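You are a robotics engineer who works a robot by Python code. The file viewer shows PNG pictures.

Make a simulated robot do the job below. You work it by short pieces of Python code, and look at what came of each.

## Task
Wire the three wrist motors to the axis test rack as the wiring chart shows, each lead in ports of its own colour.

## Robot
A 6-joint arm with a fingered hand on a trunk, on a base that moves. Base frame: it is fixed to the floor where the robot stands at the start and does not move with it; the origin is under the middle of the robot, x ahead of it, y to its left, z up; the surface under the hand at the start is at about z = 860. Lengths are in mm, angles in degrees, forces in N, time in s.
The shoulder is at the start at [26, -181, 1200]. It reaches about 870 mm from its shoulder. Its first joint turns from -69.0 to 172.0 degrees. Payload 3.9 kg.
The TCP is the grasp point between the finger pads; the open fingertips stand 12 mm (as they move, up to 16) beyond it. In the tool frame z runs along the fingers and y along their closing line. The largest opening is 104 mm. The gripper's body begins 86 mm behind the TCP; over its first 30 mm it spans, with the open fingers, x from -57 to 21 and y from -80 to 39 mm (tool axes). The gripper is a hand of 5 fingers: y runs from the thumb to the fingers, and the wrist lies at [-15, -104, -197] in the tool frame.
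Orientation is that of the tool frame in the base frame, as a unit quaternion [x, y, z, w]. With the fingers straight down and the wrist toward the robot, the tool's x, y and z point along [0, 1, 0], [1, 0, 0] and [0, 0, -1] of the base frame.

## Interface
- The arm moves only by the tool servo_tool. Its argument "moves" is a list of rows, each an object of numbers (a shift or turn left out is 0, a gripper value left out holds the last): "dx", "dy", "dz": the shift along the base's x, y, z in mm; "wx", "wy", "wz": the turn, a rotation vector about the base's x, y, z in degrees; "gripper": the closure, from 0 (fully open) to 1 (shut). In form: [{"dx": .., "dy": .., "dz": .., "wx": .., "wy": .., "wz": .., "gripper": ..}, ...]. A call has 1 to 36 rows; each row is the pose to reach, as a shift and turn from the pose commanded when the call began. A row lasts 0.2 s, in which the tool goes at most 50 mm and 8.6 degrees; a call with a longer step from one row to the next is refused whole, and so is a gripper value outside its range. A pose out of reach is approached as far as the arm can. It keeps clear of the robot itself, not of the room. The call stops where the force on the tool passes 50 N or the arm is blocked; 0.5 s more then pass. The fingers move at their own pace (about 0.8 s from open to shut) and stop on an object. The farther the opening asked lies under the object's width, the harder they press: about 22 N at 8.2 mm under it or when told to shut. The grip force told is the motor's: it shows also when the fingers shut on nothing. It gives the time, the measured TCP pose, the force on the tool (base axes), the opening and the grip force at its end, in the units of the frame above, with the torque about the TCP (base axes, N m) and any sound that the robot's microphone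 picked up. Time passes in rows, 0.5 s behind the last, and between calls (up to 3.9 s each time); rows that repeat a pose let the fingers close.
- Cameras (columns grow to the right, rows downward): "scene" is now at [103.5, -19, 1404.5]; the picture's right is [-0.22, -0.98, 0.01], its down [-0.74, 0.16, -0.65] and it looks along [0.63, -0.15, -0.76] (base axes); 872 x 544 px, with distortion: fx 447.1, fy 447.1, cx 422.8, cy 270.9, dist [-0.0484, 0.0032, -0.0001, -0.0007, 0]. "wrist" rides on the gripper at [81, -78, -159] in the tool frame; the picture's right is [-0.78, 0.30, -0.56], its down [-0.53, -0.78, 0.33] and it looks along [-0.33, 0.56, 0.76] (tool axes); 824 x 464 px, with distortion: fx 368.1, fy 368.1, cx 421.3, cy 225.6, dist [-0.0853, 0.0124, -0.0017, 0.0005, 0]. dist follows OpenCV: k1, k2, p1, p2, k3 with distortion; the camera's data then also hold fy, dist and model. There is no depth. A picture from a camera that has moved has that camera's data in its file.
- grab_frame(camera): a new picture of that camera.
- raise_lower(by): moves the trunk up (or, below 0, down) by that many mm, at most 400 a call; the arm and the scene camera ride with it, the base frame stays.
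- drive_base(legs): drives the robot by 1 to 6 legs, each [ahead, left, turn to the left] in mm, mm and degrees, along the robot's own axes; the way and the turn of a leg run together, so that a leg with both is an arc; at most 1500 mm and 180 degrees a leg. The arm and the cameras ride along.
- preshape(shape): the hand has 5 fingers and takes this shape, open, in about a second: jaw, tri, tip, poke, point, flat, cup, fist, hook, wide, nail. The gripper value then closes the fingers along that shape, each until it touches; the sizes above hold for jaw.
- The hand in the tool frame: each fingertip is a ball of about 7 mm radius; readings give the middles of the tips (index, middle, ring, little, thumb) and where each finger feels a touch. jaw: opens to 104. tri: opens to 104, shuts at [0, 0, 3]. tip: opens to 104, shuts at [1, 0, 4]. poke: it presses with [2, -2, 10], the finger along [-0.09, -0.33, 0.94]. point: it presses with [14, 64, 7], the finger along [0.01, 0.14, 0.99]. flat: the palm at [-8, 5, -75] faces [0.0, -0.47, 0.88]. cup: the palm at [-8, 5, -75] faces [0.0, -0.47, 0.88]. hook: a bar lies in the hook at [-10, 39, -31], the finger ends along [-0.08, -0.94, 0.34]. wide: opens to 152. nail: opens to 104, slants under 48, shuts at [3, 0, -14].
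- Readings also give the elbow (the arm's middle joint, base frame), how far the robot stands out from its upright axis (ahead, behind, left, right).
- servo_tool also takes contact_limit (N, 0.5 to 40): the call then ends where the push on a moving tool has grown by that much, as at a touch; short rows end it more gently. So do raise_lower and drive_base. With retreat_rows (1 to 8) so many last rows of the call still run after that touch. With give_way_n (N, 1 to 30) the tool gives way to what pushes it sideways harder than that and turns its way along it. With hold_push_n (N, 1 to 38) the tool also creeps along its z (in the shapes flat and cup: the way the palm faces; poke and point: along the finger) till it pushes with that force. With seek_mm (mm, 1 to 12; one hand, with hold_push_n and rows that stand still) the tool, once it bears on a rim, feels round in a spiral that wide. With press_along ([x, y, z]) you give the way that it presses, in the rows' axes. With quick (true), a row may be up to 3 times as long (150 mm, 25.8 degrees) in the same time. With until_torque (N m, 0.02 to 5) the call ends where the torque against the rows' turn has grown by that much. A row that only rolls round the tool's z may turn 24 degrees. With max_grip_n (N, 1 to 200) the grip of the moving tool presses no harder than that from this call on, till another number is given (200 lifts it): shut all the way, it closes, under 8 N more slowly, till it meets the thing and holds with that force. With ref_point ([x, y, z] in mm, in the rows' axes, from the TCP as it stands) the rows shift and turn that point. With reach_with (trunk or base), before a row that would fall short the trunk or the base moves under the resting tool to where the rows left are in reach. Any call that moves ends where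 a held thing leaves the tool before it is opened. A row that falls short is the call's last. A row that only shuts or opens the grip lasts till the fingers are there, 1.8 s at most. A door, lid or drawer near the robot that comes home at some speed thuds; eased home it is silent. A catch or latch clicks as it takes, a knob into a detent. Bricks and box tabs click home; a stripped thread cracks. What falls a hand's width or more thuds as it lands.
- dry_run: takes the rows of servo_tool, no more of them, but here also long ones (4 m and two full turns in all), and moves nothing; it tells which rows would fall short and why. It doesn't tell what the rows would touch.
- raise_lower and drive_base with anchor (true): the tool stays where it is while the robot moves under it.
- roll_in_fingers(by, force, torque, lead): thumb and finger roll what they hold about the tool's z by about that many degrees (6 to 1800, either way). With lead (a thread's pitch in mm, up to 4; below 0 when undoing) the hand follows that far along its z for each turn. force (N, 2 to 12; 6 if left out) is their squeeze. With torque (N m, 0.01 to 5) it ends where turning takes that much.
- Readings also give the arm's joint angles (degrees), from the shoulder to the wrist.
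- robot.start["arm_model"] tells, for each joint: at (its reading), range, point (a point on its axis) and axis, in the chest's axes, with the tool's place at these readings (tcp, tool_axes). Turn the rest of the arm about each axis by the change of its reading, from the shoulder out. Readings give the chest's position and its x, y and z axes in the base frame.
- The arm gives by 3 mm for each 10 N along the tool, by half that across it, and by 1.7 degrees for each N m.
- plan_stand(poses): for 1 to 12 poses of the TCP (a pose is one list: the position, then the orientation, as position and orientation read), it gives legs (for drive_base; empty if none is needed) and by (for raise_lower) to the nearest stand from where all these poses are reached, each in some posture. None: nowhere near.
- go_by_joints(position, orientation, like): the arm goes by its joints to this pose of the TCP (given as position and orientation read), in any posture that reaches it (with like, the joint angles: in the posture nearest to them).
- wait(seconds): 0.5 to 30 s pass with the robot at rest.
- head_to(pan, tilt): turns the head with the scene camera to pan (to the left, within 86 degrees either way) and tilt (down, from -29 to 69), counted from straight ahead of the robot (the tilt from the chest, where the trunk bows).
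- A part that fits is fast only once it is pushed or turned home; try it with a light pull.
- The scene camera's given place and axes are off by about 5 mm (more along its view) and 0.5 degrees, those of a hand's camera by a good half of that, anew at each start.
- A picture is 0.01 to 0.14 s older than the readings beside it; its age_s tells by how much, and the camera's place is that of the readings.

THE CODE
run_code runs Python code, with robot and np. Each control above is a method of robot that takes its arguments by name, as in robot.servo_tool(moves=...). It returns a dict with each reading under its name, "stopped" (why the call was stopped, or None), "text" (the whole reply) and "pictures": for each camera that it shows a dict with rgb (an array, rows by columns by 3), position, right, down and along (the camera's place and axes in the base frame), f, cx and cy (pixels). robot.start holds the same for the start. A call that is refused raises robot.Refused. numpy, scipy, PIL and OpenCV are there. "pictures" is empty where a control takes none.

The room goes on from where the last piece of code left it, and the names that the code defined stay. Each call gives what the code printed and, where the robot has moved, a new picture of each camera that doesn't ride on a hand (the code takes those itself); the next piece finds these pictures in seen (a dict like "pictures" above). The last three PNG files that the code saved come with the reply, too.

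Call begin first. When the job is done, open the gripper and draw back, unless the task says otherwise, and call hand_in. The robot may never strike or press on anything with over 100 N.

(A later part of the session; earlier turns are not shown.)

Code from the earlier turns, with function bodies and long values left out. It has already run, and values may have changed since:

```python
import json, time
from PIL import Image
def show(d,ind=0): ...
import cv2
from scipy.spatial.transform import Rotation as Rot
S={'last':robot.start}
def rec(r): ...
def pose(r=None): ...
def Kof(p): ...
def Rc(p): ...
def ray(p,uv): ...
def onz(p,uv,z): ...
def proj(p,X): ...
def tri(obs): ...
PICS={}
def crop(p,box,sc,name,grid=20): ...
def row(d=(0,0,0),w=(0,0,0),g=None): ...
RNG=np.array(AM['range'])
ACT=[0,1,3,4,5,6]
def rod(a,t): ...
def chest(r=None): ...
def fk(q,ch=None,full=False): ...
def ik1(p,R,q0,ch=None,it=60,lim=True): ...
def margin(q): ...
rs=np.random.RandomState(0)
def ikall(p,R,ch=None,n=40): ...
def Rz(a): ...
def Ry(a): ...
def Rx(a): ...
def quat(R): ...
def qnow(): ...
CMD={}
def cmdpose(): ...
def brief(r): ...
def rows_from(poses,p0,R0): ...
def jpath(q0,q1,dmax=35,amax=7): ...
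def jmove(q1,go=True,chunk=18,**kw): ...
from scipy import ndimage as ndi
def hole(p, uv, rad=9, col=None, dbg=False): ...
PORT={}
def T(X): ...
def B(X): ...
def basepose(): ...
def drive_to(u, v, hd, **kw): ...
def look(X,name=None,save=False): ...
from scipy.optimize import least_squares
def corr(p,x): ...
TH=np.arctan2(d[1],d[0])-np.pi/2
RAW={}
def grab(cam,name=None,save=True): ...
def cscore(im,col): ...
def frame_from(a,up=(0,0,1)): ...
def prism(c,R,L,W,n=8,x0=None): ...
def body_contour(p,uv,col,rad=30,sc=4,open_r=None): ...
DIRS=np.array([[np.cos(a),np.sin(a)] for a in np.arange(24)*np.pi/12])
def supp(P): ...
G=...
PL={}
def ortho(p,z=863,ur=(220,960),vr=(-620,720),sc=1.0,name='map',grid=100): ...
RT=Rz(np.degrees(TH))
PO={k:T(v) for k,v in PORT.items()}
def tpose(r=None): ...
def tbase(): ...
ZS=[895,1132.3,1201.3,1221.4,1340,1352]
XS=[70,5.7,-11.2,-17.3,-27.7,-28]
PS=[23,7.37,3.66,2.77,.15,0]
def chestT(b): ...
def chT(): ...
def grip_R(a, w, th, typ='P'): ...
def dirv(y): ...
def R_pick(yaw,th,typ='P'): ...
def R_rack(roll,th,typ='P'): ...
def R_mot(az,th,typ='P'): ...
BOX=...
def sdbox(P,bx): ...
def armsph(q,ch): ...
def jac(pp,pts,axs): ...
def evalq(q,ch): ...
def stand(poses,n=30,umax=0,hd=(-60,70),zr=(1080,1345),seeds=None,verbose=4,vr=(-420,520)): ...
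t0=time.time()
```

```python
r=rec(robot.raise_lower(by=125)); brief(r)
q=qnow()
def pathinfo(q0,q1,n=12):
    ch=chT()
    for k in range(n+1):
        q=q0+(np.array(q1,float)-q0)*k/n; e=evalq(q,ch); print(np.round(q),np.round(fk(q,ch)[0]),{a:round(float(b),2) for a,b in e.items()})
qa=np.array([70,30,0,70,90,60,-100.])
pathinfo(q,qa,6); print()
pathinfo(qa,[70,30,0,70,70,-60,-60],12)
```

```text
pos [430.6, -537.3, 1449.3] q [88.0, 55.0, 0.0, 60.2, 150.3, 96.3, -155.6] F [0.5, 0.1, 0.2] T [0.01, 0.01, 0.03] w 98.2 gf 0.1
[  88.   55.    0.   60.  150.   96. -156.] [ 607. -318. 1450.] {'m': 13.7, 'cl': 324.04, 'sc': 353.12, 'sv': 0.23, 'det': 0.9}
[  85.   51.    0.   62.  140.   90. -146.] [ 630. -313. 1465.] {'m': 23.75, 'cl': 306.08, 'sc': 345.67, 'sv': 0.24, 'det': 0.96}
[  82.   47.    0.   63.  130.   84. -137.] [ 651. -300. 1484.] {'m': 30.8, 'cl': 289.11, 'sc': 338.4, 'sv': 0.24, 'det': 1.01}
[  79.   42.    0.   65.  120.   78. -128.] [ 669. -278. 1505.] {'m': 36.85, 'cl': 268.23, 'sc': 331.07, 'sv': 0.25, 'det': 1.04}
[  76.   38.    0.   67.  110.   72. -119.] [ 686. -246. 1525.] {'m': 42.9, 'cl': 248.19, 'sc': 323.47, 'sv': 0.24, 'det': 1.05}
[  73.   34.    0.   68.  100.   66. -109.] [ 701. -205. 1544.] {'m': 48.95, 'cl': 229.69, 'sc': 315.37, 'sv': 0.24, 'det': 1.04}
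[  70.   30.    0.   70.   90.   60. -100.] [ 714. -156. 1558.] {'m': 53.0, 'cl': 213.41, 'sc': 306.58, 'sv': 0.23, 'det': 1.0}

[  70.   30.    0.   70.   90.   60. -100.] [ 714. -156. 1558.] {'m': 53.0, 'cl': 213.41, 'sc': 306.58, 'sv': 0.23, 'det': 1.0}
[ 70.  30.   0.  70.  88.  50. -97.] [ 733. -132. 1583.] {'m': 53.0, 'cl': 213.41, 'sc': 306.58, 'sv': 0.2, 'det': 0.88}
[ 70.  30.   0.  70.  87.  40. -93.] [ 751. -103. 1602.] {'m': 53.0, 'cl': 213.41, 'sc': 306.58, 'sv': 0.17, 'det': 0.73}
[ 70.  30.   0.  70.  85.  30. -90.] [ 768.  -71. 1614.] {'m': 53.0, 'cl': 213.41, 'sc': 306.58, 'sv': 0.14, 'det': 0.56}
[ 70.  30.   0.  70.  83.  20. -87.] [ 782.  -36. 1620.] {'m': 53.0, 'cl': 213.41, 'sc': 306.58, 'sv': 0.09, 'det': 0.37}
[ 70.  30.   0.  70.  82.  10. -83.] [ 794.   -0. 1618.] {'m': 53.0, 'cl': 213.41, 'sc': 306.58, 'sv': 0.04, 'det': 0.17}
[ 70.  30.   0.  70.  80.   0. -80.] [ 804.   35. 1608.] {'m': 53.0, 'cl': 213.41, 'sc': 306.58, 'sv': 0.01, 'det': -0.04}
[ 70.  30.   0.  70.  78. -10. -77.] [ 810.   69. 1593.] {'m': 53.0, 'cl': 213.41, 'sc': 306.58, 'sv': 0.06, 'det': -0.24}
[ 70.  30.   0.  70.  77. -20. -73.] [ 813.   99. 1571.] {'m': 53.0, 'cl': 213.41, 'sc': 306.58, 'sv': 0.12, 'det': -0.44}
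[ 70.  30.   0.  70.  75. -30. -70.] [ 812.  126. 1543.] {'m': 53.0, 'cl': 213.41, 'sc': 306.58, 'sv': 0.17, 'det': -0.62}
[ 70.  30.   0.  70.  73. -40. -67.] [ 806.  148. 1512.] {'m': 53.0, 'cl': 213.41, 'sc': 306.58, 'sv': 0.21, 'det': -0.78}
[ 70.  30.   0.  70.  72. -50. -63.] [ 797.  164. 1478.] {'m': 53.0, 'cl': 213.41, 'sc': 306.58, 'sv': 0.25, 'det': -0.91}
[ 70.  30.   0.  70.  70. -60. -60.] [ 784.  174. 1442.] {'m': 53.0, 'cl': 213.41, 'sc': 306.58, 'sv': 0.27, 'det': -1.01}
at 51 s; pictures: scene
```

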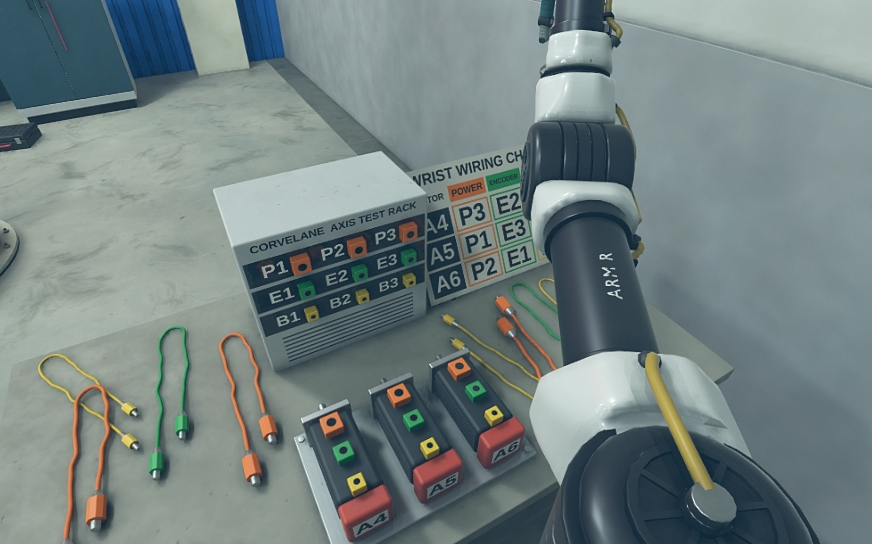

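```python
r=jmove([68,35,0,70,80,25,-88])
qb=np.array([68,35,0,70,75,-25,-75.]); p,R=fk(qb)
try:
    r=rec(robot.go_by_joints(position=p.tolist(),orientation=quat(R),like=qb.tolist())); brief(r)
except robot.Refused as e: print(e)
look(pose()[0]-[50,0,0],'hh');
```

```text
n 18 zmin 1450.1666672126948 end [ 655.11 -400.38 1614.42]
pos [657.3, -397.8, 1613.7] q [67.6, 35.5, 0.0, 71.2, 81.9, 24.9, -89.5] F [-0.2, 0.3, 1.1] T [0.02, 0.0, -0.01] w 98.2 gf 0.1
  joints allow a turn about the tool's z of: [180.0, -20.0]
pos [773.8, -274.9, 1541.3] q [67.9, 35.0, 0.0, 70.6, 74.0, -24.9, -73.9] F [0.2, -0.7, -0.2] T [0.02, 0.01, -0.02] w 98.2 gf 0.1
at 59 s; pictures: scene
```

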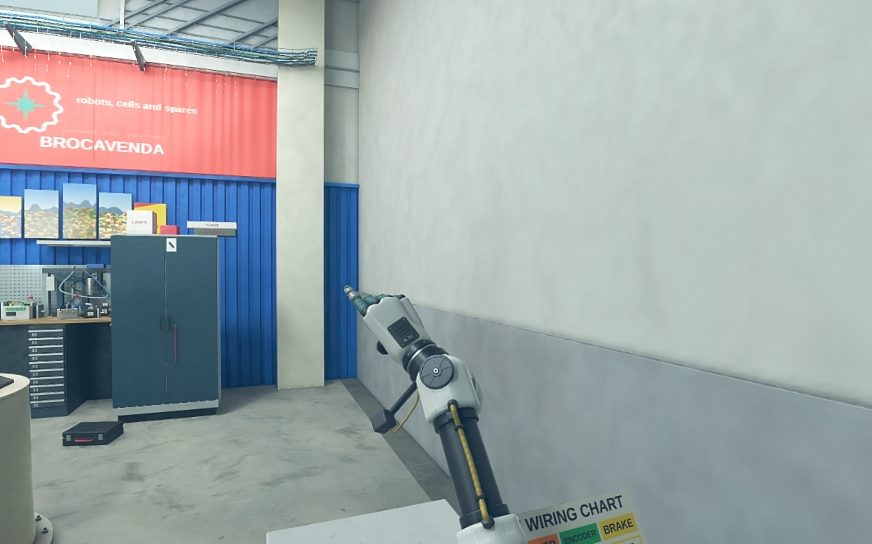

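```python
qc=np.array([50,35,0,105,85,-60,-120.])
pathinfo(qnow(),qc,5)
r=jmove(qc)
r=rec(robot.preshape(shape='tri'))
r=rec(robot.servo_tool(moves=[row(g=.78)]*3)); brief(r)
p,R=pose(); look(p+R@[-10,-40,-90],'H0')
print(chT()[0],tpose()[0])
```

```text
[ 68.  35.   0.  71.  74. -25. -74.] [ 817.   58. 1544.] {'m': 58.0, 'cl': 214.97, 'sc': 314.18, 'sv': 0.15, 'det': -0.5}
[ 64.  35.   0.  77.  76. -32. -83.] [ 795.  100. 1531.] {'m': 58.0, 'cl': 214.69, 'sc': 305.59, 'sv': 0.18, 'det': -0.62}
[ 61.  35.   0.  84.  78. -39. -92.] [ 768.  140. 1515.] {'m': 58.0, 'cl': 209.25, 'sc': 295.86, 'sv': 0.22, 'det': -0.71}
[  57.   35.    0.   91.   81.  -46. -102.] [ 736.  179. 1496.] {'m': 52.76, 'cl': 193.77, 'sc': 285.07, 'sv': 0.26, 'det': -0.77}
[  54.   35.    0.   98.   83.  -53. -111.] [ 699.  216. 1474.] {'m': 45.88, 'cl': 178.77, 'sc': 273.3, 'sv': 0.29, 'det': -0.79}
[  50.   35.    0.  105.   85.  -60. -120.] [ 657.  249. 1449.] {'m': 39.0, 'cl': 164.31, 'sc': 260.64, 'sv': 0.32, 'det': -0.77}
n 12 zmin 1449.237325759386 end [ 701.97  -35.83 1449.24]
pos [701.0, -34.2, 1449.9] q [49.9, 35.2, 0.0, 105.5, 85.0, -59.9, -119.4] F [0.1, 0.3, 0.0] T [-0.02, 0.0, -0.01] w 98.2 gf 0.0
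  joints allow a turn about the tool's z of: [200.0, -70.0]
pos [701.4, -35.7, 1447.7] q [49.9, 35.1, 0.0, 105.3, 84.9, -59.9, -119.5] F [-0.1, 0.6, 0.5] T [0.0, 0.0, 0.02] w 22.1 gf 0.0
  mean force: [0.01, 0.07, -0.13] | joints allow a turn about the tool's z of: [200.0, -70.0]
[ -35.29  258.44 1346.9 ] [ 656.72  248.6  1447.8 ]
at 67 s; pictures: scene
```

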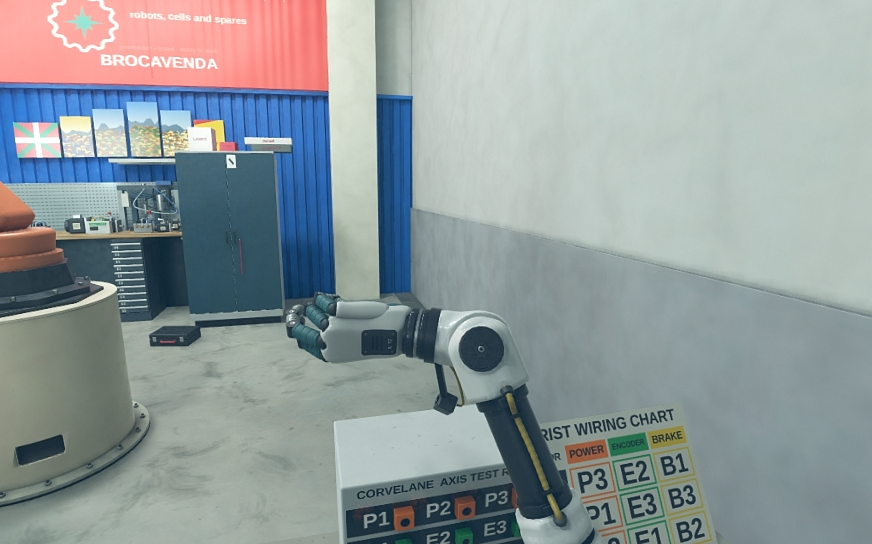

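```python
qc=np.array([48,25,0,128,85,-75,-120.])
pathinfo(qnow(),qc,2)
r=jmove(qc)
HN=[]
for j7 in [-120,-70,-20,30,80,130]:
    if j7!=-120:
        qq=qc.copy(); qq[6]=j7; r=jmove(qq)
    p,R=pose(); look(p+R@[-10,-40,-90],'H%d'%j7); HN.append('H%d'%j7)
def tile(ims,nc):
    h=max(i.shape[0] for i in ims);w=max(i.shape[1] for i in ims)
    ims=[np.pad(i,((0,h-i.shape[0]),(0,w-i.shape[1]),(0,0))) for i in ims]
    while len(ims)%nc: ims.append(np.zeros_like(ims[0]))
    return np.vstack([np.hstack(ims[i:i+nc]) for i in range(0,len(ims),nc)])
ims=[]
for n in HN:
    P=PICS[n];p,R=P['tcp'];c=proj(P,p+R@[-10,-40,-90]); ims.append(crop(P,(c[0]-160,c[1]-130,c[0]+180,c[1]+130),2,None,0))
Image.fromarray(tile(ims,2)).save('hands.png')
```

```text
[  50.   35.    0.  105.   85.  -60. -120.] [ 654.  249. 1451.] {'m': 38.7, 'cl': 165.41, 'sc': 260.32, 'sv': 0.32, 'det': -0.77}
[  49.   30.    0.  117.   85.  -67. -120.] [ 573.  309. 1458.] {'m': 27.35, 'cl': 151.44, 'sc': 232.08, 'sv': 0.32, 'det': -0.69}
[  48.   25.    0.  128.   85.  -75. -120.] [ 489.  349. 1459.] {'m': 16.0, 'cl': 138.61, 'sc': 182.56, 'sv': 0.29, 'det': -0.55}
n 7 zmin 1451.0057597198322 end [ 587.84  123.88 1458.88]
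pos [588.3, 123.7, 1459.6] q [48.3, 25.4, 0.0, 128.5, 85.0, -74.9, -119.1] F [0.1, -0.6, 0.3] T [0.0, -0.05, 0.01] w 22.1 gf 0.0
  joints allow a turn about the tool's z of: [120.0, -40.0]
n 9 zmin 1426.7147093445647 end [ 579.74  128.78 1426.71]
pos [579.6, 128.7, 1425.1] q [47.9, 25.3, 0.0, 128.2, 85.6, -74.7, -70.0] F [0.7, -0.4, -0.4] T [0.0, 0.0, -0.01] w 22.1 gf 0.0
  joints allow a turn about the tool's z of: [70.0, -40.0]
n 9 zmin 1414.4863226531054 end [ 553.06  142.66 1414.49]
pos [552.5, 143.1, 1416.3] q [48.5, 24.9, 0.0, 128.1, 85.1, -75.5, -19.6] F [-0.2, 0.0, -0.3] T [0.0, 0.01, 0.01] w 22.1 gf 0.1
  joints allow a turn about the tool's z of: [70.0, -60.0]
n 9 zmin 1416.7767789734253 end [ 528.06  156.48 1429.59]
pos [528.5, 154.5, 1430.1] q [47.9, 25.1, 0.0, 128.3, 85.1, -74.7, 30.5] F [-0.1, 0.7, 0.0] T [0.01, -0.02, 0.01] w 22.1 gf 0.1
  joints allow a turn about the tool's z of: [40.0, -100.0]
n 9 zmin 1429.784015570836 end [ 522.38  160.36 1461.24]
pos [522.7, 162.0, 1459.1] q [47.8, 24.7, 0.0, 128.3, 84.8, -75.1, 79.8] F [0.5, 0.5, -0.3] T [0.0, 0.01, -0.02] w 22.1 gf 0.0
  joints allow a turn about the tool's z of: [50.0, -150.0]
n 9 zmin 1459.6802612228046 end [ 540.17  151.53 1486.82]
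pos [540.8, 151.8, 1487.0] q [48.1, 25.2, 0.0, 128.2, 85.2, -74.8, 130.4] F [-0.5, 0.6, -0.1] T [0.01, 0.02, 0.0] w 22.1 gf 0.0
  joints allow a turn about the tool's z of: [60.0, -80.0]
at 85 s; pictures: scene, hands.png
```

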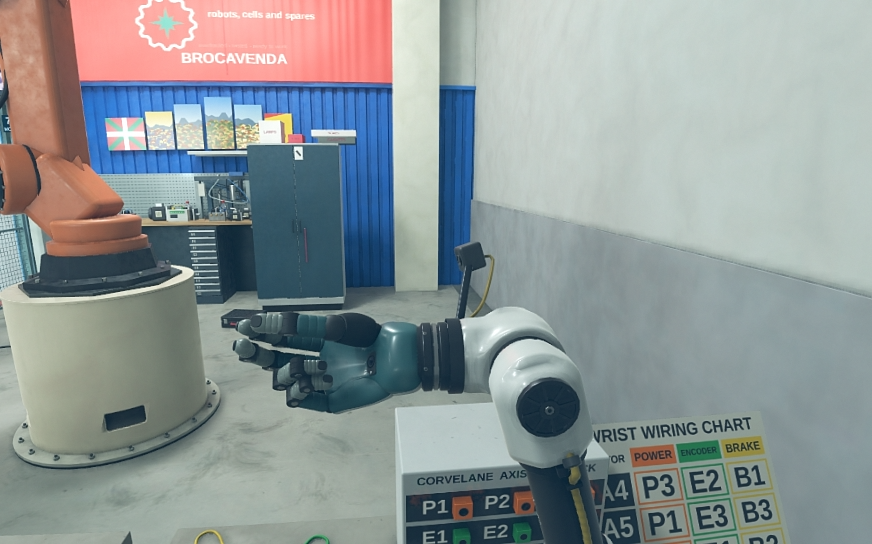

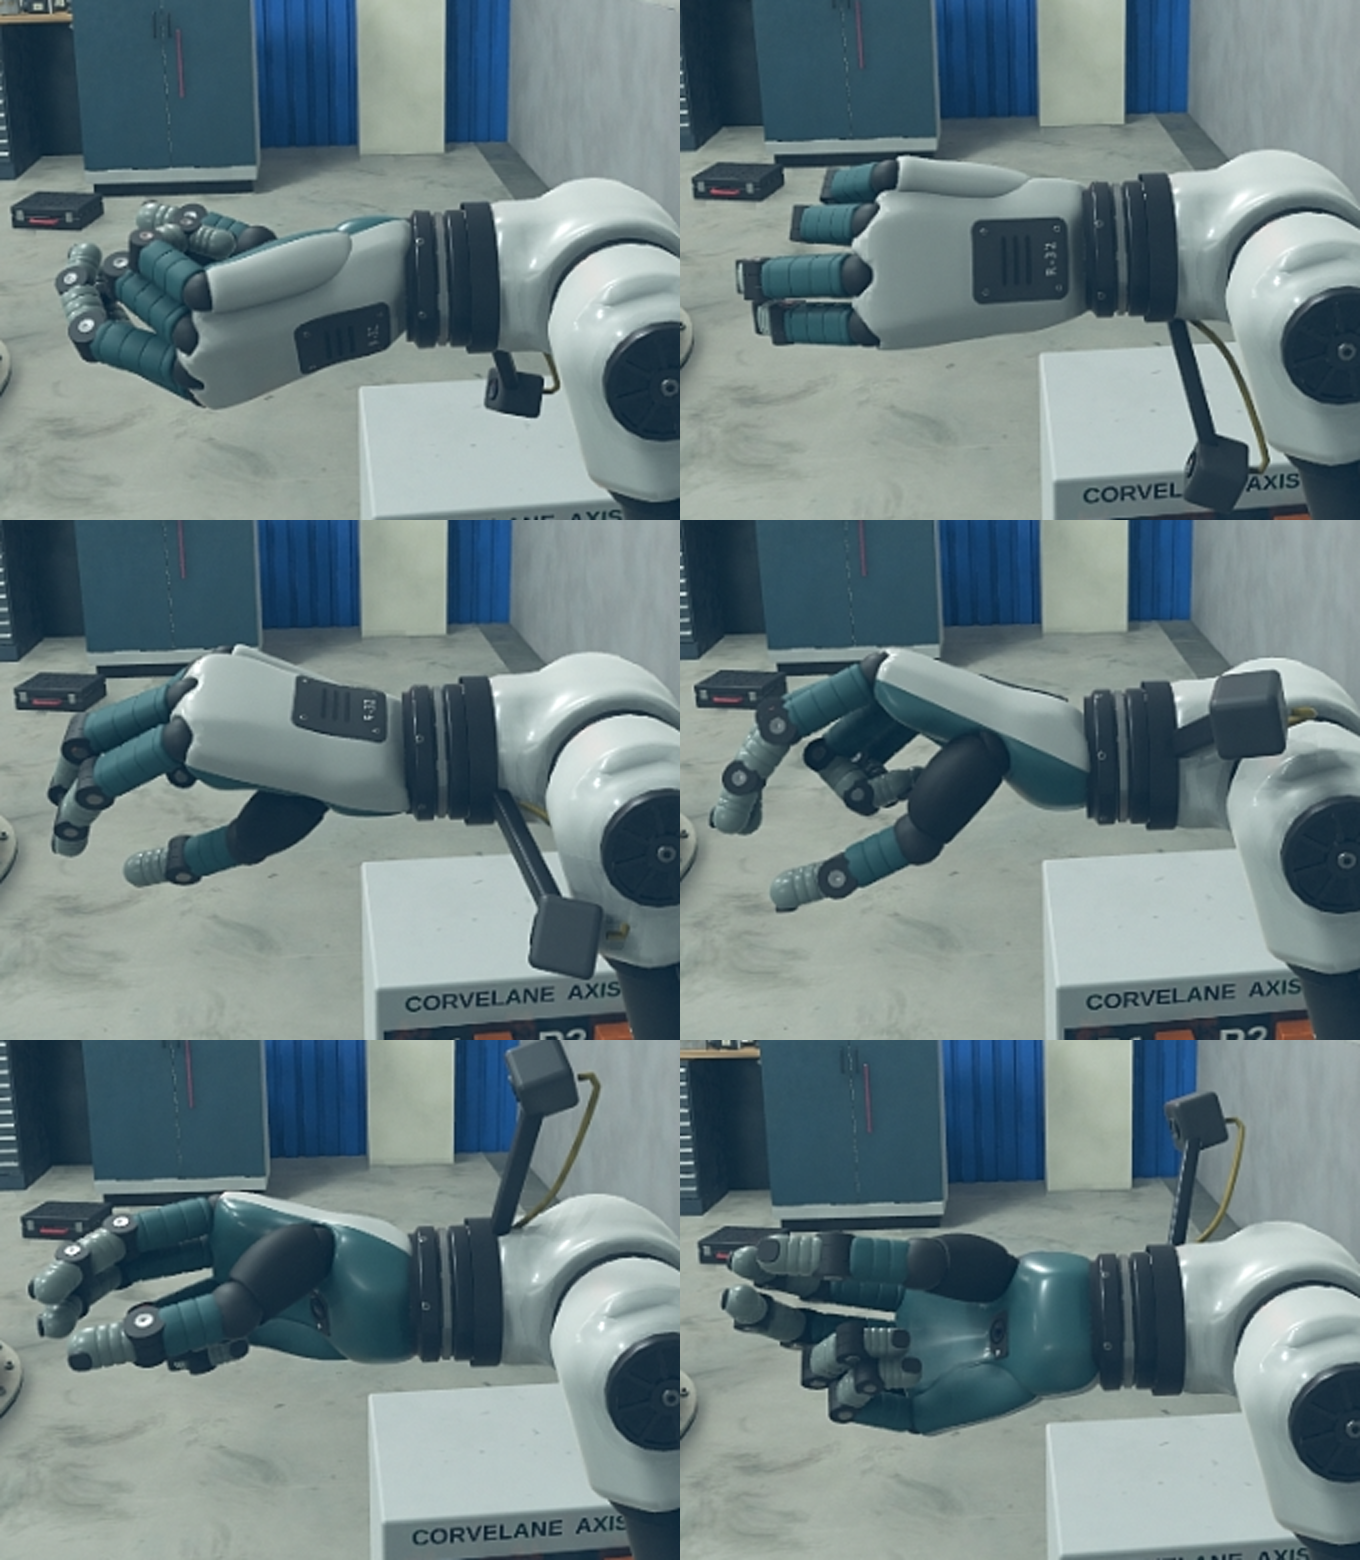

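```python
def intool(P):
    p,R=P['tcp']; o=dict(P); o['position']=R.T@(P['position']-p)
    for k in ('right','down','along'): o[k]=R.T@P[k]
    return o
HT=[intool(PICS[n]) for n in HN]
def t2p(i,xy):
    P=HT[i]; c=proj(P,[-10,-40,-90]); x0,y0=int(c[0]-160),int(c[1]-130)
    return ((xy[0]-680*(i%2))/2+x0-.25,(xy[1]-520*(i//2))/2+y0-.25)
KP=dict(lMCP={0:(198,292),1:(885,177)},lPIP={0:(145,243),1:(830,185),5:(842,1408)},rMCP={0:(183,335),1:(866,220)},rPIP={0:(118,265),1:(800,223),3:(818,750),5:(815,1372)},
 mMCP={0:(185,378),1:(853,274),2:(185,690)},mPIP={0:(85,326),1:(765,277),2:(75,740)},iMCP={1:(855,328),2:(178,738),3:(872,672)},iPIP={1:(780,324),2:(90,785),3:(772,718),4:(120,1228)},iDIP={2:(68,826),3:(738,776),4:(72,1257)},
 rDIP={3:(858,795),5:(848,1345)},tIP={2:(180,865),3:(837,878),4:(143,1322),5:(835,1256)},tMCP={2:(245,840),3:(915,842),4:(232,1302),5:(925,1260)},tB={3:(985,755),4:(315,1245),5:(998,1265)},cam={0:(515,390),1:(1216,476),2:(566,936),3:(1249,715),4:(542,1078),5:(1197,1122)},
 ttip={2:(140,868),3:(785,892),4:(82,1354)},itip={2:(68,842),3:(728,818),4:(45,1292)},wr={0:(450,278),1:(1132,248),2:(448,750),3:(1133,756),4:(455,1292),5:(1137,1320)})
HK={}
for k,o in KP.items():
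    X,e=tri([(HT[i],t2p(i,xy)) for i,xy in o.items()]); HK[k]=X; print(k,np.round(X),np.abs(e).max())
print(PICS[HN[2]]['tips'])
```

```text
lMCP [-48.  21. -81.] 0.1
lPIP [-48.  18. -45.] 2.8
rMCP [-31.  32. -80.] 0.9
rPIP [-32.  26. -33.] 2.6
mMCP [-10.  37. -82.] 2.4
mPIP [ -9.  45. -28.] 3.0
iMCP [ 11.  29. -75.] 3.1
iPIP [ 13.  36. -33.] 2.4
iDIP [14. 26. -8.] 1.9
rDIP [-27.  -2. -37.] 1.5
tIP [  3. -29. -16.] 4.5
tMCP [  3. -38. -50.] 4.1
tB [ 11. -30. -93.] 2.2
cam [  85.  -87. -171.] 3.8
ttip [ -2. -22.   6.] 1.3
itip [ 8. 16.  7.] 1.0
wr [ -15.  -65. -143.] 2.8
[[  8.   18.1   3.9]
 [ -9.4  18.6   3.9]
 [-24.5  -7.2 -55.1]
 [-36.9  -8.3 -61.5]
 [  0.4 -19.9   3. ]]
at 85 s; pictures: none, as the robot has not moved
```

```python
def seg(a,b,ra,rb,n):
    return [np.r_[np.array(a,float)+(np.array(b,float)-a)*t,ra+(rb-ra)*t] for t in np.linspace(0,1,n)]
def handsph(w=22):
    y=w/2+7.5; e=(w-22)/2
    Hs=seg([0,y,3.5],[4,26+e*.8,-12],7.5,9,3)+seg([6,36+e*.5,-33],[10,30,-77],10,12,4)+seg([0,-y,3],[1,-29-e*.8,-16],7.5,9.5,3)+seg([3,-38-e*.5,-50],[8,-30,-93],13,17,4)+[np.r_[2,-33-e*.6,-33,10]]
    Hs+=seg([-10,37,-82],[-10,30,-31],12,10,4)+seg([-10,16,-30],[-10,2,-30],9,9,2)+seg([-31,32,-80],[-32,26,-33],11,9,4)+seg([-29,12,-35],[-27,-2,-37],9,8,2)+seg([-48,21,-81],[-48,18,-45],11,9,3)+[np.r_[-42,-3,-45,8]]
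    Hs+=seg([-42,8,-92],[-30,-45,-122],17,20,3)+seg([-15,15,-92],[-15,-40,-120],18,28,3)+seg([4,8,-90],[0,-40,-118],18,22,3)+[np.r_[-15,-65,-143,37],np.r_[85,-87,-171,25]]+seg([25,-75,-155],[60,-83,-165],8,8,3)
    return np.array(Hs)
HS=handsph()
def handclear(p,R,H=None,skip=()):
    H=HS if H is None else H; P=H[:,:3]@R.T+p
    c={k:(sdbox(P,b)-H[:,3]) for k,b in BOX.items() if k not in skip}; k=min(c,key=lambda k:c[k].min()); return round(float(c[k].min()),1),k,int(c[k].argmin())
def interp(p0,R0,p1,R1,ds=25,da=6):
    w=Rot.from_matrix(R1@R0.T).as_rotvec(); n=max(1,int(np.ceil(max(np.linalg.norm(p1-p0)/ds,np.degrees(np.linalg.norm(w))/da))))
    return [(p0+(p1-p0)*k/n,Rot.from_rotvec(w*k/n).as_matrix()@R0) for k in range(1,n+1)]
def check(P,q=None,ch=None,verbose=True):
    ch=ch or chT(); q=qnow() if q is None else np.array(q,float); worst=dict(m=999,cl=999,sc=999,sv=9); hc=(999,); ok=True; jump=0
    for p,R in P:
        q2,o=ik1(p,R,q,ch); ok&=o; jump=max(jump,np.abs(q2-q).max()); q=q2; e=evalq(q,ch)
        for k in worst: worst[k]=min(worst[k],e[k])
        hc=min(hc,handclear(p,R))
    if verbose: print('check ok',ok,{k:round(float(v),2) for k,v in worst.items()},'hand',hc,'jump %.0f'%jump,'qend',np.round(q))
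    return ok,worst,hc,q,jump
def run(P,g=None,settle=0,**kw):
    # P: poses in table axes
    r=None
    P=list(P)+[P[-1]]*settle
    for i in range(0,len(P),34):
        p0,R0=CMD['v'] if 'v' in CMD else tpose()
        rows=[row(RT@(p-p0),RT@np.degrees(Rot.from_matrix(R@R0.T).as_rotvec()),g) for p,R in P[i:i+34]]
        r=rec(robot.servo_tool(moves=rows,**kw)); CMD['v']=P[i:i+34][-1]
        pm,Rm=tpose(); ep=np.linalg.norm(pm-CMD['v'][0]); ea=np.degrees(Rot.from_matrix(Rm@CMD['v'][1].T).magnitude())
        if r['stopped'] or ep>6 or ea>3 or 'hold_push_n' in kw or 'give_way_n' in kw:
            CMD.pop('v'); 
            if 'hold_push_n' not in kw: print('  !! off by %.1f mm %.1f deg'%(ep,ea))
            break
    tb(r); return r
def tb(r):
    p,R=tpose(r); s='T%s q%s F%s w %.1f gf %.1f'%(np.round(p,1),np.round(r['joint angles']).astype(int).tolist(),np.round(RT.T@r['force'],1),r['grip_width'],r['grasp_force'])
    if r['stopped']: s+='\n  STOPPED: '+str(r['stopped'])
    known=('clock','position','orientation','force','wrist_torque','grip_width','grasp_force','shape','fingertips','joint angles','elbow','trunk travel','robot x','stands out','chest','head pan','joints allow')
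    ex=[l for l in r['text'].split('\n') if not l.startswith(known)]
    if ex: s+='\n  '+' | '.join(ex)
    print(s)
def cur(): return CMD['v'] if 'v' in CMD else tpose()
def moveL(p,R=None,ds=25,da=6,minc=8,go=True,**kw):
    p0,R0=cur(); R=R0 if R is None else R; P=interp(p0,R0,np.array(p,float),R,ds,da)
    ok,w,hc,q,j=check(P)
    if not go: return
    assert ok and w['cl']>5 and hc[0]>minc and j<25,'path check failed'
    return run(P,**kw)
def jplan(q0,q1,ch,ds=28,da=6.5):
    n=2
    while True:
        qs=[q0+(q1-q0)*k/n for k in range(n+1)]; P=[fk(q,ch) for q in qs]
        if all(np.linalg.norm(a[0]-b[0])<ds and np.degrees(Rot.from_matrix(a[1]@b[1].T).magnitude())<da for a,b in zip(P,P[1:])) and np.abs(q1-q0).max()/n<7: return qs,P
        n+=max(1,n//8)
def moveJ(p,R,like=None,go=True,minc=25,**kw):
    ch=chT(); p0,R0=cur(); q0,_=ik1(p0,R0,qnow(),ch); q1,ok=ik1(np.array(p,float),R,q0 if like is None else like,ch); assert ok,'no ik'
    qs,P=jplan(q0,q1,ch); ok,w,hc,q,j=check(P[1:]); PP=np.array([a for a,_ in P]); print('  n',len(P),'box',PP.min(0),PP.max(0))
    if not go: return P
    assert ok and w['cl']>10 and hc[0]>minc and w['sv']>.07 and np.abs(q-q1).max()<3,'path check failed'
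    return run(P[1:],**kw)
def trunk(z,**kw):
    r=rec(robot.raise_lower(by=float(z-S['last']['chest position'][2]),**kw)); CMD.pop('v',None); tb(r); print('  chest',tbase()); return r
def drive(u,v,hd,**kw):
    r=drive_to(u,v,hd,**kw); CMD.pop('v',None); return r
def lookT(X,name=None,save=False): return look(B(X),name,save)
def camT(P):
    o=dict(P); o['position']=T(P['position'])
    for k in ('right','down','along'): o[k]=RT.T@P[k]
    return o
NAT=[[50,15,0,60,10,-80,100],[19,12,0,108,50,-68,-103],[7,56,0,89,100,-81,-31],[40,30,0,90,40,-70,0]]
for nm,p,R in [('a',[520,60,1150],R_rack(0,60)),('b',[480,100,1120],R_rack(30,45)),('c',[430,60,1060],R_mot(20,60)),('d',[430,60,1060],R_mot(50,70))]:
    print(nm,handclear(np.array(p,float),R),[ (np.round(s),round(margin(s))) for s in ikall(p,R,chT(),20) if s[5]<0])
print(tbase())
```

```text
a (124.5, 'rackports', 0) [(array([  7.,  -0.,   0., 124., -54., -86., 112.]), 20), (array([ -48.,  146.,    0.,  142.,   39.,  -92., -118.]), 1)]
b (140.6, 'motors', 24) []
c (91.5, 'motors', 0) []
d (91.2, 'motors', 0) [(array([  -2.,   79.,    0.,  113.,  119.,  -81., -107.]), 31)]
[  -9.18  271.61   19.64 1345.4 ]
at 85 s; pictures: none, as the robot has not moved
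```

```python
TILT=32
def stand(poses,n=8,umax=0,hd=(-60,70),zr=(1100,1345),seeds=NAT,verbose=2,vr=(-420,620),clr=40):
    out=[];k=len(poses)
    for it in range(n):
        q0=np.array(seeds[it%len(seeds)],float)+(rs.randn(7)*10 if it>=len(seeds) else 0)
        b0=np.array([umax-50,np.clip(poses[0][0][1]+rs.uniform(-100,350),vr[0]+1,vr[1]-1),rs.uniform(*hd),rs.uniform(*zr)])
        def res(x):
            ch=chestT(x[:4]); o=[]
            for j,(p,R) in enumerate(poses):
                q=np.insert(x[4+6*j:10+6*j],2,0); P,r,(pp,RR,pts,axs)=armsph(q,ch)
                o+=[(pp-p)/2,np.degrees(Rot.from_matrix(RR@R.T).as_rotvec())*2]
                mg=np.minimum(q-RNG[:,0],RNG[:,1]-q)[ACT]; o.append(np.maximum(32-mg,0)/8)
                o.append([max(0,clr-min((sdbox(P[:-2],b)-r[:-2]).min() for b in BOX.values()))/8])
                Pc=(P[3:]-ch[0])@ch[1]; o.append([max(0,50-(sdbox(Pc,([-150,-130,-400],[130,130,300]))-r[3:]).min())/8])
                J=jac(pp,pts,axs); o.append([max(0,.25-np.linalg.svd(J)[1][-1]*-np.sign(np.linalg.det(J)))*15,max(0,q[5]+30)/5])
                if j: o.append((x[4+6*j:10+6*j]-x[6*j-2:4+6*j])/200)
            # keep the base away from the table legs
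            o.append([x[2]/80,max(0,345-np.hypot(x[0]-290,x[1]-652))/4,max(0,345-np.hypot(x[0]-290,x[1]+545))/4]); return np.concatenate(o)
        lo=np.r_[-400,vr[0],hd[0],zr[0],np.tile(RNG[ACT,0],k)];hi=np.r_[umax,vr[1],hd[1],zr[1],np.tile(RNG[ACT,1],k)]
        qs=[];q=q0
        for p,R in poses: q,_=ik1(p,R,q,chestT(b0),25); qs.append(q[ACT])
        x0=np.clip(np.r_[b0,np.concatenate(qs)],lo+.01,hi-.01)
        s=least_squares(res,x0,bounds=(lo,hi),x_scale=np.r_[5,5,1,5,np.ones(6*k)],max_nfev=40,ftol=1e-3)
        out.append((s.cost,s.x))
    out.sort(key=lambda t:t[0]); keep=[]
    for c,x in out:
        if not any(np.abs(x[4:]-y[4:]).max()<40 for _,y in keep): keep.append((c,x))
    for c,x in keep[:verbose]:
        if c>40 and c>keep[0][0]: continue
        print('  cost %.1f base'%c,np.round(x[:4]))
        for j in range(k):
            q=np.insert(x[4+6*j:10+6*j],2,0); e=evalq(q,chestT(x[:4])); print('      ',np.round(q),{a:round(float(b),2) for a,b in e.items()})
    return keep
for roll in (0,20):
    print('rack',roll,handclear(PO['B2']-[14,0,0],R_rack(roll,TILT))); stand([(PO['B2']-[14,0,0],R_rack(roll,TILT)),(PO['B2']-[90,0,-60],R_rack(roll,TILT))],n=4)
for az in (0,20,40):
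    print('mot',az,handclear(PO['PA5']+[0,0,15],R_mot(az,TILT))); stand([(PO['EA5']+[0,0,15],R_mot(az,TILT)),(PO['EA5']+[0,0,100],R_mot(az,TILT))],n=4)
for k,x in PL.items():
    c=T(x[:3]); yw=x[3]-np.degrees(TH); R=R_pick(yw,TILT); print(k,np.round(c),round(yw%360),handclear(c,R,skip=['table']),handclear(c,R))
    if k[-1]=='a': stand([(c,R),(c+[0,0,100],R)],n=4,verbose=1)
```

```text
rack 0 (3.9, 'rackports', 0)
  cost 0.0 base [ -29.  441.    1. 1340.]
       [ 42.   9.   0.  51. -32. -64. 104.] {'m': 31.99, 'cl': 52.56, 'sc': 218.62, 'sv': 0.29, 'det': -1.25}
       [ 30.  12.   0.  83. -25. -83.  94.] {'m': 31.95, 'cl': 80.36, 'sc': 180.98, 'sv': 0.44, 'det': -1.34}
rack 20 (3.9, 'rackports', 0)
  cost 0.2 base [ -16.  467.   -5. 1345.]
       [ 50.  11.   0.  44.  -8. -66.  96.] {'m': 33.7, 'cl': 52.64, 'sc': 248.04, 'sv': 0.24, 'det': -1.06}
       [ 36.  16.   0.  80.  -1. -88.  94.] {'m': 27.15, 'cl': 114.21, 'sc': 212.99, 'sv': 0.42, 'det': -1.33}
  cost 34.7 base [ -12. -104.   70. 1277.]
       [ -29.  100.    0.  117.   63.  -85. -147.] {'m': 25.43, 'cl': 52.74, 'sc': 273.95, 'sv': 0.11, 'det': 0.25}
       [ -12.   91.    0.  133.   66. -108. -142.] {'m': 6.61, 'cl': 134.75, 'sc': 202.75, 'sv': 0.05, 'det': 0.09}
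mot 0 (4.6, 'motors', 0)
  cost 0.0 base [-203.  360.    2. 1175.]
       [ 25.  47.   0. 108.  79. -61. -93.] {'m': 36.09, 'cl': 53.84, 'sc': 261.23, 'sv': 0.29, 'det': -0.6}
       [ 35.  50.   0. 110.  80. -68. -85.] {'m': 34.16, 'cl': 138.57, 'sc': 273.55, 'sv': 0.26, 'det': -0.58}
  cost 0.2 base [-271.  -30.   47. 1345.]
       [ -3.  30.   0. 101.  12. -34. -49.] {'m': 42.72, 'cl': 53.83, 'sc': 168.6, 'sv': 0.35, 'det': -0.52}
       [ -2.  39.   0. 112.  15. -45. -42.] {'m': 31.75, 'cl': 138.56, 'sc': 201.34, 'sv': 0.29, 'det': -0.44}
mot 20 (4.6, 'motors', 0)
  cost 0.0 base [-136.  319.    0. 1227.]
       [  19.   45.    0.  105.   97.  -71. -116.] {'m': 39.46, 'cl': 53.26, 'sc': 253.77, 'sv': 0.32, 'det': -0.74}
       [  27.   50.    0.  109.  100.  -73. -106.] {'m': 35.17, 'cl': 138.26, 'sc': 270.33, 'sv': 0.27, 'det': -0.65}
  cost 16.7 base [-266. -259.   63. 1149.]
       [-27. 111.   0. 100. -28. -16.  70.] {'m': 35.84, 'cl': 39.05, 'sc': 323.73, 'sv': 0.08, 'det': 0.12}
       [ 32.  52.   0. 115.  40. -68. -48.] {'m': 29.1, 'cl': 51.31, 'sc': 268.12, 'sv': 0.2, 'det': -0.41}
mot 40 (4.6, 'motors', 0)
  cost 0.0 base [-105.  251.    3. 1170.]
       [  25.   52.    0.  111.  112.  -80. -118.] {'m': 33.31, 'cl': 53.26, 'sc': 270.52, 'sv': 0.27, 'det': -0.66}
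       [  36.   55.    0.  112.  117.  -83. -107.] {'m': 31.97, 'cl': 138.26, 'sc': 281.62, 'sv': 0.25, 'det': -0.63}
o1a [471. 572. 872.] 180 (268.6, 'motors', 41) (1.3, 'table', 0)
  cost 0.3 base [ -10.  267.   64. 1345.]
       [ 23.  29.   0.  67.  72. -78. -30.] {'m': 36.71, 'cl': 67.58, 'sc': 224.54, 'sv': 0.26, 'det': -1.12}
       [ 21.  36.   0.  85.  76. -84. -14.] {'m': 31.43, 'cl': 76.52, 'sc': 241.16, 'sv': 0.32, 'det': -1.06}
o1b [530. 531. 872.] 176 (208.6, 'rack', 40) (1.3, 'table', 0)
o2a [490. 302. 872.] 177 (45.0, 'motors', 10) (1.6, 'table', 0)
  cost 17.3 base [-101.  268.   52. 1236.]
       [ 16.  58.   0.  73. 102. -89. -37.] {'m': 26.18, 'cl': 9.12, 'sc': 329.97, 'sv': 0.21, 'det': -0.77}
       [ 15.  70.   0.  83. 114. -88. -28.] {'m': 27.29, 'cl': 10.11, 'sc': 350.28, 'sv': 0.17, 'det': -0.56}
o2b [550. 261. 873.] 178 (-0.8, 'rack', 40) (-0.8, 'rack', 40)
o3a [ 554. -244.  872.] 355 (37.0, 'motors', 40) (2.0, 'table', 0)
  cost 24.4 base [  -1.  400.  -20. 1190.]
       [ 59.  11.   0.  37. -22. -54.  86.] {'m': 33.59, 'cl': -12.06, 'sc': 271.41, 'sv': 0.2, 'det': -0.84}
       [ 63.  11.   0.  48. -19. -67.  80.] {'m': 34.01, 'cl': 33.41, 'sc': 281.91, 'sv': 0.27, 'det': -1.17}
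o3b [ 611. -280.  871.] 354 (67.8, 'chart1', 7) (0.7, 'table', 0)
g1a [393. 427. 871.] 277 (205.3, 'motors', 0) (0.6, 'table', 0)
  cost 19.8 base [  -0.  380.   70. 1208.]
       [  -8.   66.    0.  123.  108. -115.  -65.] {'m': 0.0, 'cl': 45.47, 'sc': 237.23, 'sv': 0.16, 'det': -0.33}
       [ -9.  98.   0. 127. 132. -97. -71.] {'m': 16.89, 'cl': 125.29, 'sc': 234.03, 'sv': 0.02, 'det': -0.05}
g1b [363. 362. 871.] 277 (140.1, 'motors', 0) (0.3, 'table', 0)
g2a [572. 442. 868.] 175 (111.2, 'rack', 40) (-2.4, 'table', 0)
  cost 0.3 base [  -0.  287.   57. 1283.]
       [ 20.  45.   0.  70.  88. -83. -31.] {'m': 31.88, 'cl': 39.96, 'sc': 288.56, 'sv': 0.24, 'det': -0.94}
       [ 19.  55.   0.  84.  97. -84. -18.] {'m': 30.89, 'cl': 42.95, 'sc': 311.05, 'sv': 0.24, 'det': -0.8}
g2b [628. 396. 868.] 174 (63.2, 'rack', 40) (-2.6, 'table', 0)
g3a [ 335. -333.  868.] 179 (182.4, 'motors', 15) (-2.0, 'table', 0)
  cost 0.2 base [ -84. -378.   43. 1337.]
       [ -1.  36.   0.  98.  82. -83. -31.] {'m': 31.62, 'cl': 70.03, 'sc': 202.43, 'sv': 0.34, 'det': -0.96}
       [ -2.  51.   0. 112.  94. -79. -17.] {'m': 32.02, 'cl': 170.02, 'sc': 243.63, 'sv': 0.25, 'det': -0.61}
g3b [ 395. -372.  869.] 178 (173.9, 'chart1', 40) (-1.2, 'table', 0)
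y1a [636. 483. 868.] 208 (167.3, 'rack', 41) (-2.2, 'table', 0)
  cost 66.7 base [  -0.  343.   70. 1242.]
       [  49.   51.    0.   26.   71. -111.  -75.] {'m': 3.64, 'cl': 76.04, 'sc': 356.47, 'sv': 0.01, 'det': -0.07}
       [  79.   51.    0.    2.   46. -115.  -82.] {'m': 0.0, 'cl': 160.71, 'sc': 366.84, 'sv': 0.08, 'det': 0.41}
y1b [707. 482. 869.] 212 (170.4, 'rack', 41) (-1.9, 'table', 0)
y2a [ 562. -130.  867.] 18 (-14.6, 'motors', 40) (-14.6, 'motors', 40)
  cost 28.1 base [ -12.  360.    2. 1267.]
       [ 18.  30.   0.  78.   1. -57.  86.] {'m': 52.74, 'cl': -24.47, 'sc': 212.88, 'sv': 0.42, 'det': -0.97}
       [ 20.  36.   0.  91.   6. -72.  85.] {'m': 43.43, 'cl': 42.84, 'sc': 234.63, 'sv': 0.37, 'det': -0.89}
y2b [ 630. -149.  868.] 18 (7.8, 'motors', 40) (-2.2, 'table', 0)
y3a [ 315. -401.  869.] 176 (253.1, 'motors', 15) (-1.4, 'table', 0)
  cost 0.4 base [ -95. -312.   32. 1345.]
       [ -3.  41.   0.  94.  89. -87. -41.] {'m': 27.87, 'cl': 70.79, 'sc': 230.82, 'sv': 0.31, 'det': -0.94}
       [ -7.  59.   0. 108. 104. -80. -30.] {'m': 35.36, 'cl': 170.69, 'sc': 272.69, 'sv': 0.22, 'det': -0.56}
y3b [ 376. -441.  868.] 177 (193.6, 'chart1', 40) (-2.9, 'table', 0)
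at 85 s; pictures: none, as the robot has not moved
```

```python
r=rec(robot.preshape(shape='tip')); CMD.pop('v',None)
drive(-100,380,0)
run([cur()]*3,g=.7)
P=moveJ([480,100,1230],R_rack(10,50),like=[40,20,0,90,0,-80,95],go=False)
```

```text
pos [442.5, 147.1, 1486.7] q [48.1, 25.1, 0.0, 128.2, 85.1, -74.9, 130.3] F [0.2, -0.6, 0.1] T [-0.02, 0.02, 0.05] w 95.5 gf 0.1
base [ 62.4 390.1 -23.4] table [-99.26 382.39] 0.2
T[ 345.   311.6 1487.5] q[48, 25, 0, 128, 85, -75, 130] F[-0.4  0.   0.1] w 32.6 gf 0.1
  mean force: [-0.14, 0.09, -0.18]
check ok True {'m': 15.81, 'cl': 151.35, 'sc': 168.75, 'sv': 0.32} hand (173.7, 'rack', 0) jump 6 qend [ 40.  -7.   0. 104. -38. -97.  93.]
  n 21 box [ 346.36  100.   1230.  ] [ 522.41  312.2  1486.66]
at 91 s; pictures: scene
```

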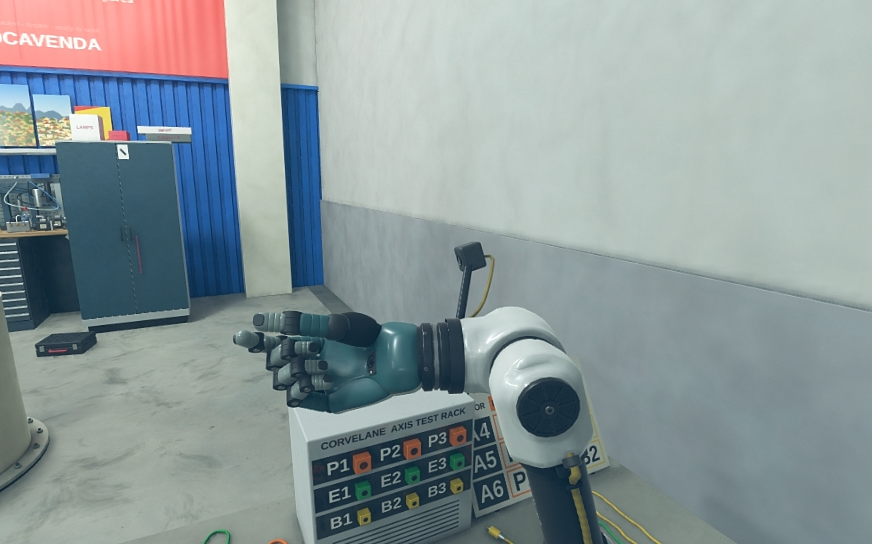

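```python
moveJ([500,40,1200],R_rack(10,50),like=[40,20,0,90,0,-80,95])
grab('wrist','wc0',False)
moveL([500,40,1080],R_rack(0,45),settle=1); grab('wrist','wc1',False)
moveL([560,40,1080],R_rack(0,32),settle=1); grab('wrist','wc2',False)
lookT([600,50,1000],'sc2')
moveL([520,-20,1100],R_rack(25,55),settle=1); grab('wrist','wc3',False)
Image.fromarray(tile([PICS['wc%d'%i]['rgb'] for i in range(4)],2)).save('w.png')
for i in range(4):
    t=intool(RAW['wc%d'%i]); print(t['position'],t['along'],t['right'])
```

```text
check ok True {'m': 17.66, 'cl': 152.54, 'sc': 179.69, 'sv': 0.32} hand (149.2, 'rack', 0) jump 6 qend [ 38.   4.   0. 100. -26. -93.  98.]
  n 21 box [ 346.36   40.   1200.  ] [ 532.45  312.2  1486.66]
T[ 499.4   40.4 1200.7] q[38, 4, 0, 100, -26, -93, 98] F[-0.5  0.8  0.8] w 32.5 gf 0.1
check ok True {'m': 24.27, 'cl': 113.77, 'sc': 135.75, 'sv': 0.43} hand (110.9, 'motors', 29) jump 4 qend [ 26.   1.   0.  90. -37. -76. 101.]
T[ 499.7   39.8 1082.3] q[27, 1, 0, 91, -37, -77, 101] F[0.  0.  0.5] w 32.5 gf 0.1
check ok True {'m': 23.95, 'cl': 113.39, 'sc': 161.53, 'sv': 0.38} hand (82.6, 'rackports', 0) jump 10 qend [ 44.   1.   0.  66. -37. -80.  97.]
T[ 558.7   39.7 1081.2] q[44, 1, 0, 67, -37, -81, 97] F[ 1.2 -0.1 -0.5] w 32.5 gf 0.1
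check ok True {'m': 26.23, 'cl': 124.12, 'sc': 190.28, 'sv': 0.41} hand (89.2, 'rackports', 7) jump 6 qend [ 29.  19.   0.  92.  -3. -78. 117.]
T[ 520.3  -19.2 1101.5] q[28, 19, 0, 93, -3, -78, 118] F[-0.4  0.2  0.2] w 32.5 gf 0.0
[  81.42  -77.97 -158.13] [-0.34  0.55  0.76] [-0.78  0.3  -0.56]
[  79.03  -76.28 -158.88] [-0.33  0.55  0.76] [-0.78  0.3  -0.55]
[  81.42  -78.26 -158.51] [-0.34  0.56  0.76] [-0.78  0.29 -0.56]
[  80.3   -77.97 -158.96] [-0.34  0.56  0.76] [-0.78  0.29 -0.56]
at 102 s; pictures: scene, w.png
```

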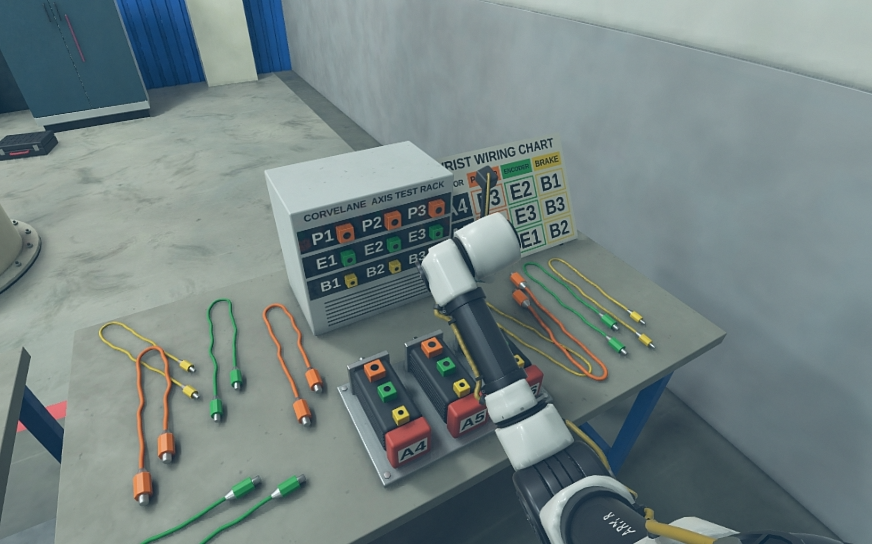

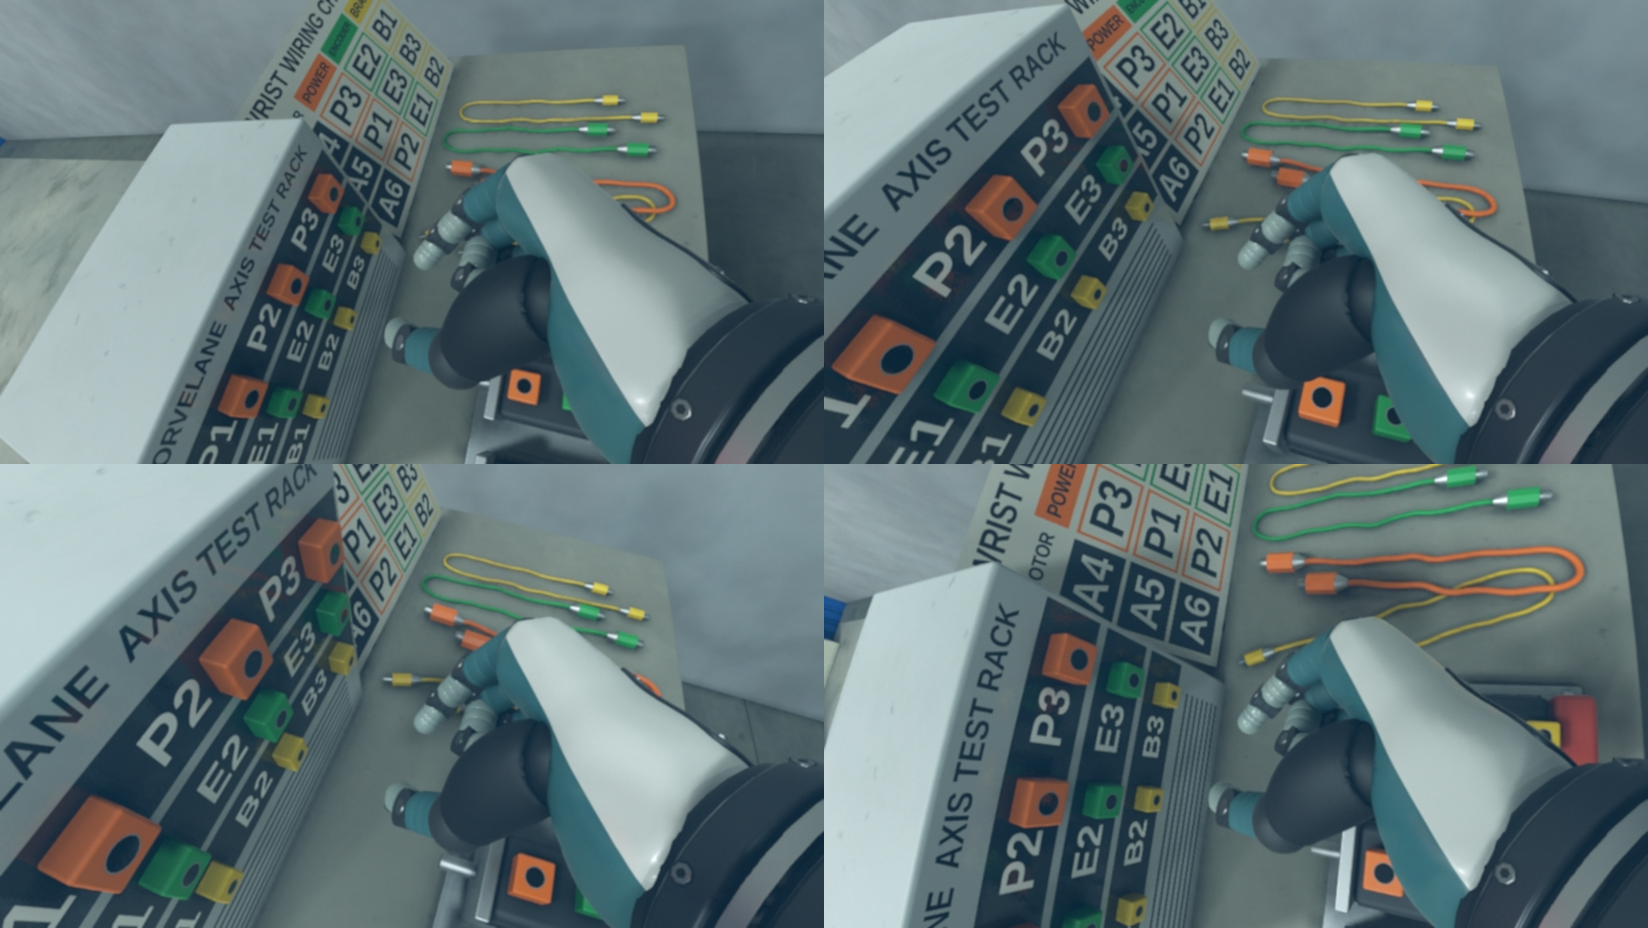

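```python
moveL([480,20,1130],R_rack(25,60))
moveJ([430,40,1100],R_mot(20,70),like=[20,40,0,105,80,-70,-90]); run([cur()]); grab('wrist','wc4',False)
moveL([420,60,1030],R_mot(20,55),settle=1); grab('wrist','wc5',False)
moveL([400,55,1020],R_mot(20,35),settle=1); grab('wrist','wc6',False)
lookT([400,50,980],'sc6')
Image.fromarray(tile([PICS['wc%d'%i]['rgb'] for i in range(4,7)],2)).save('w.png')
```

```text
check ok True {'m': 31.95, 'cl': 144.44, 'sc': 146.46, 'sv': 0.39} hand (121.5, 'motors', 29) jump 5 qend [ 23.  14.   0. 107. -10. -83. 121.]
T[ 479.    20.1 1130.3] q[23, 14, 0, 108, -10, -84, 120] F[0.  0.  0.8] w 32.5 gf 0.1
Traceback (most recent call last):
  File "code26", line 3, in <module>
    moveJ([430,40,1100],R_mot(20,70),like=[20,40,0,105,80,-70,-90]); run([cur()]); grab('wrist','wc4',False)
    ~~~~~^^^^^^^^^^^^^^^^^^^^^^^^^^^^^^^^^^^^^^^^^^^^^^^^^^^^^^^^^^
  File "code22", line 60, in moveJ
    ch=chT(); p0,R0=cur(); q0,_=ik1(p0,R0,qnow(),ch); q1,ok=ik1(np.array(p,float),R,q0 if like is None else like,ch); assert ok,'no ik'
                                                                                                                             ^^
AssertionError: no ik
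at 104 s; pictures: scene
```

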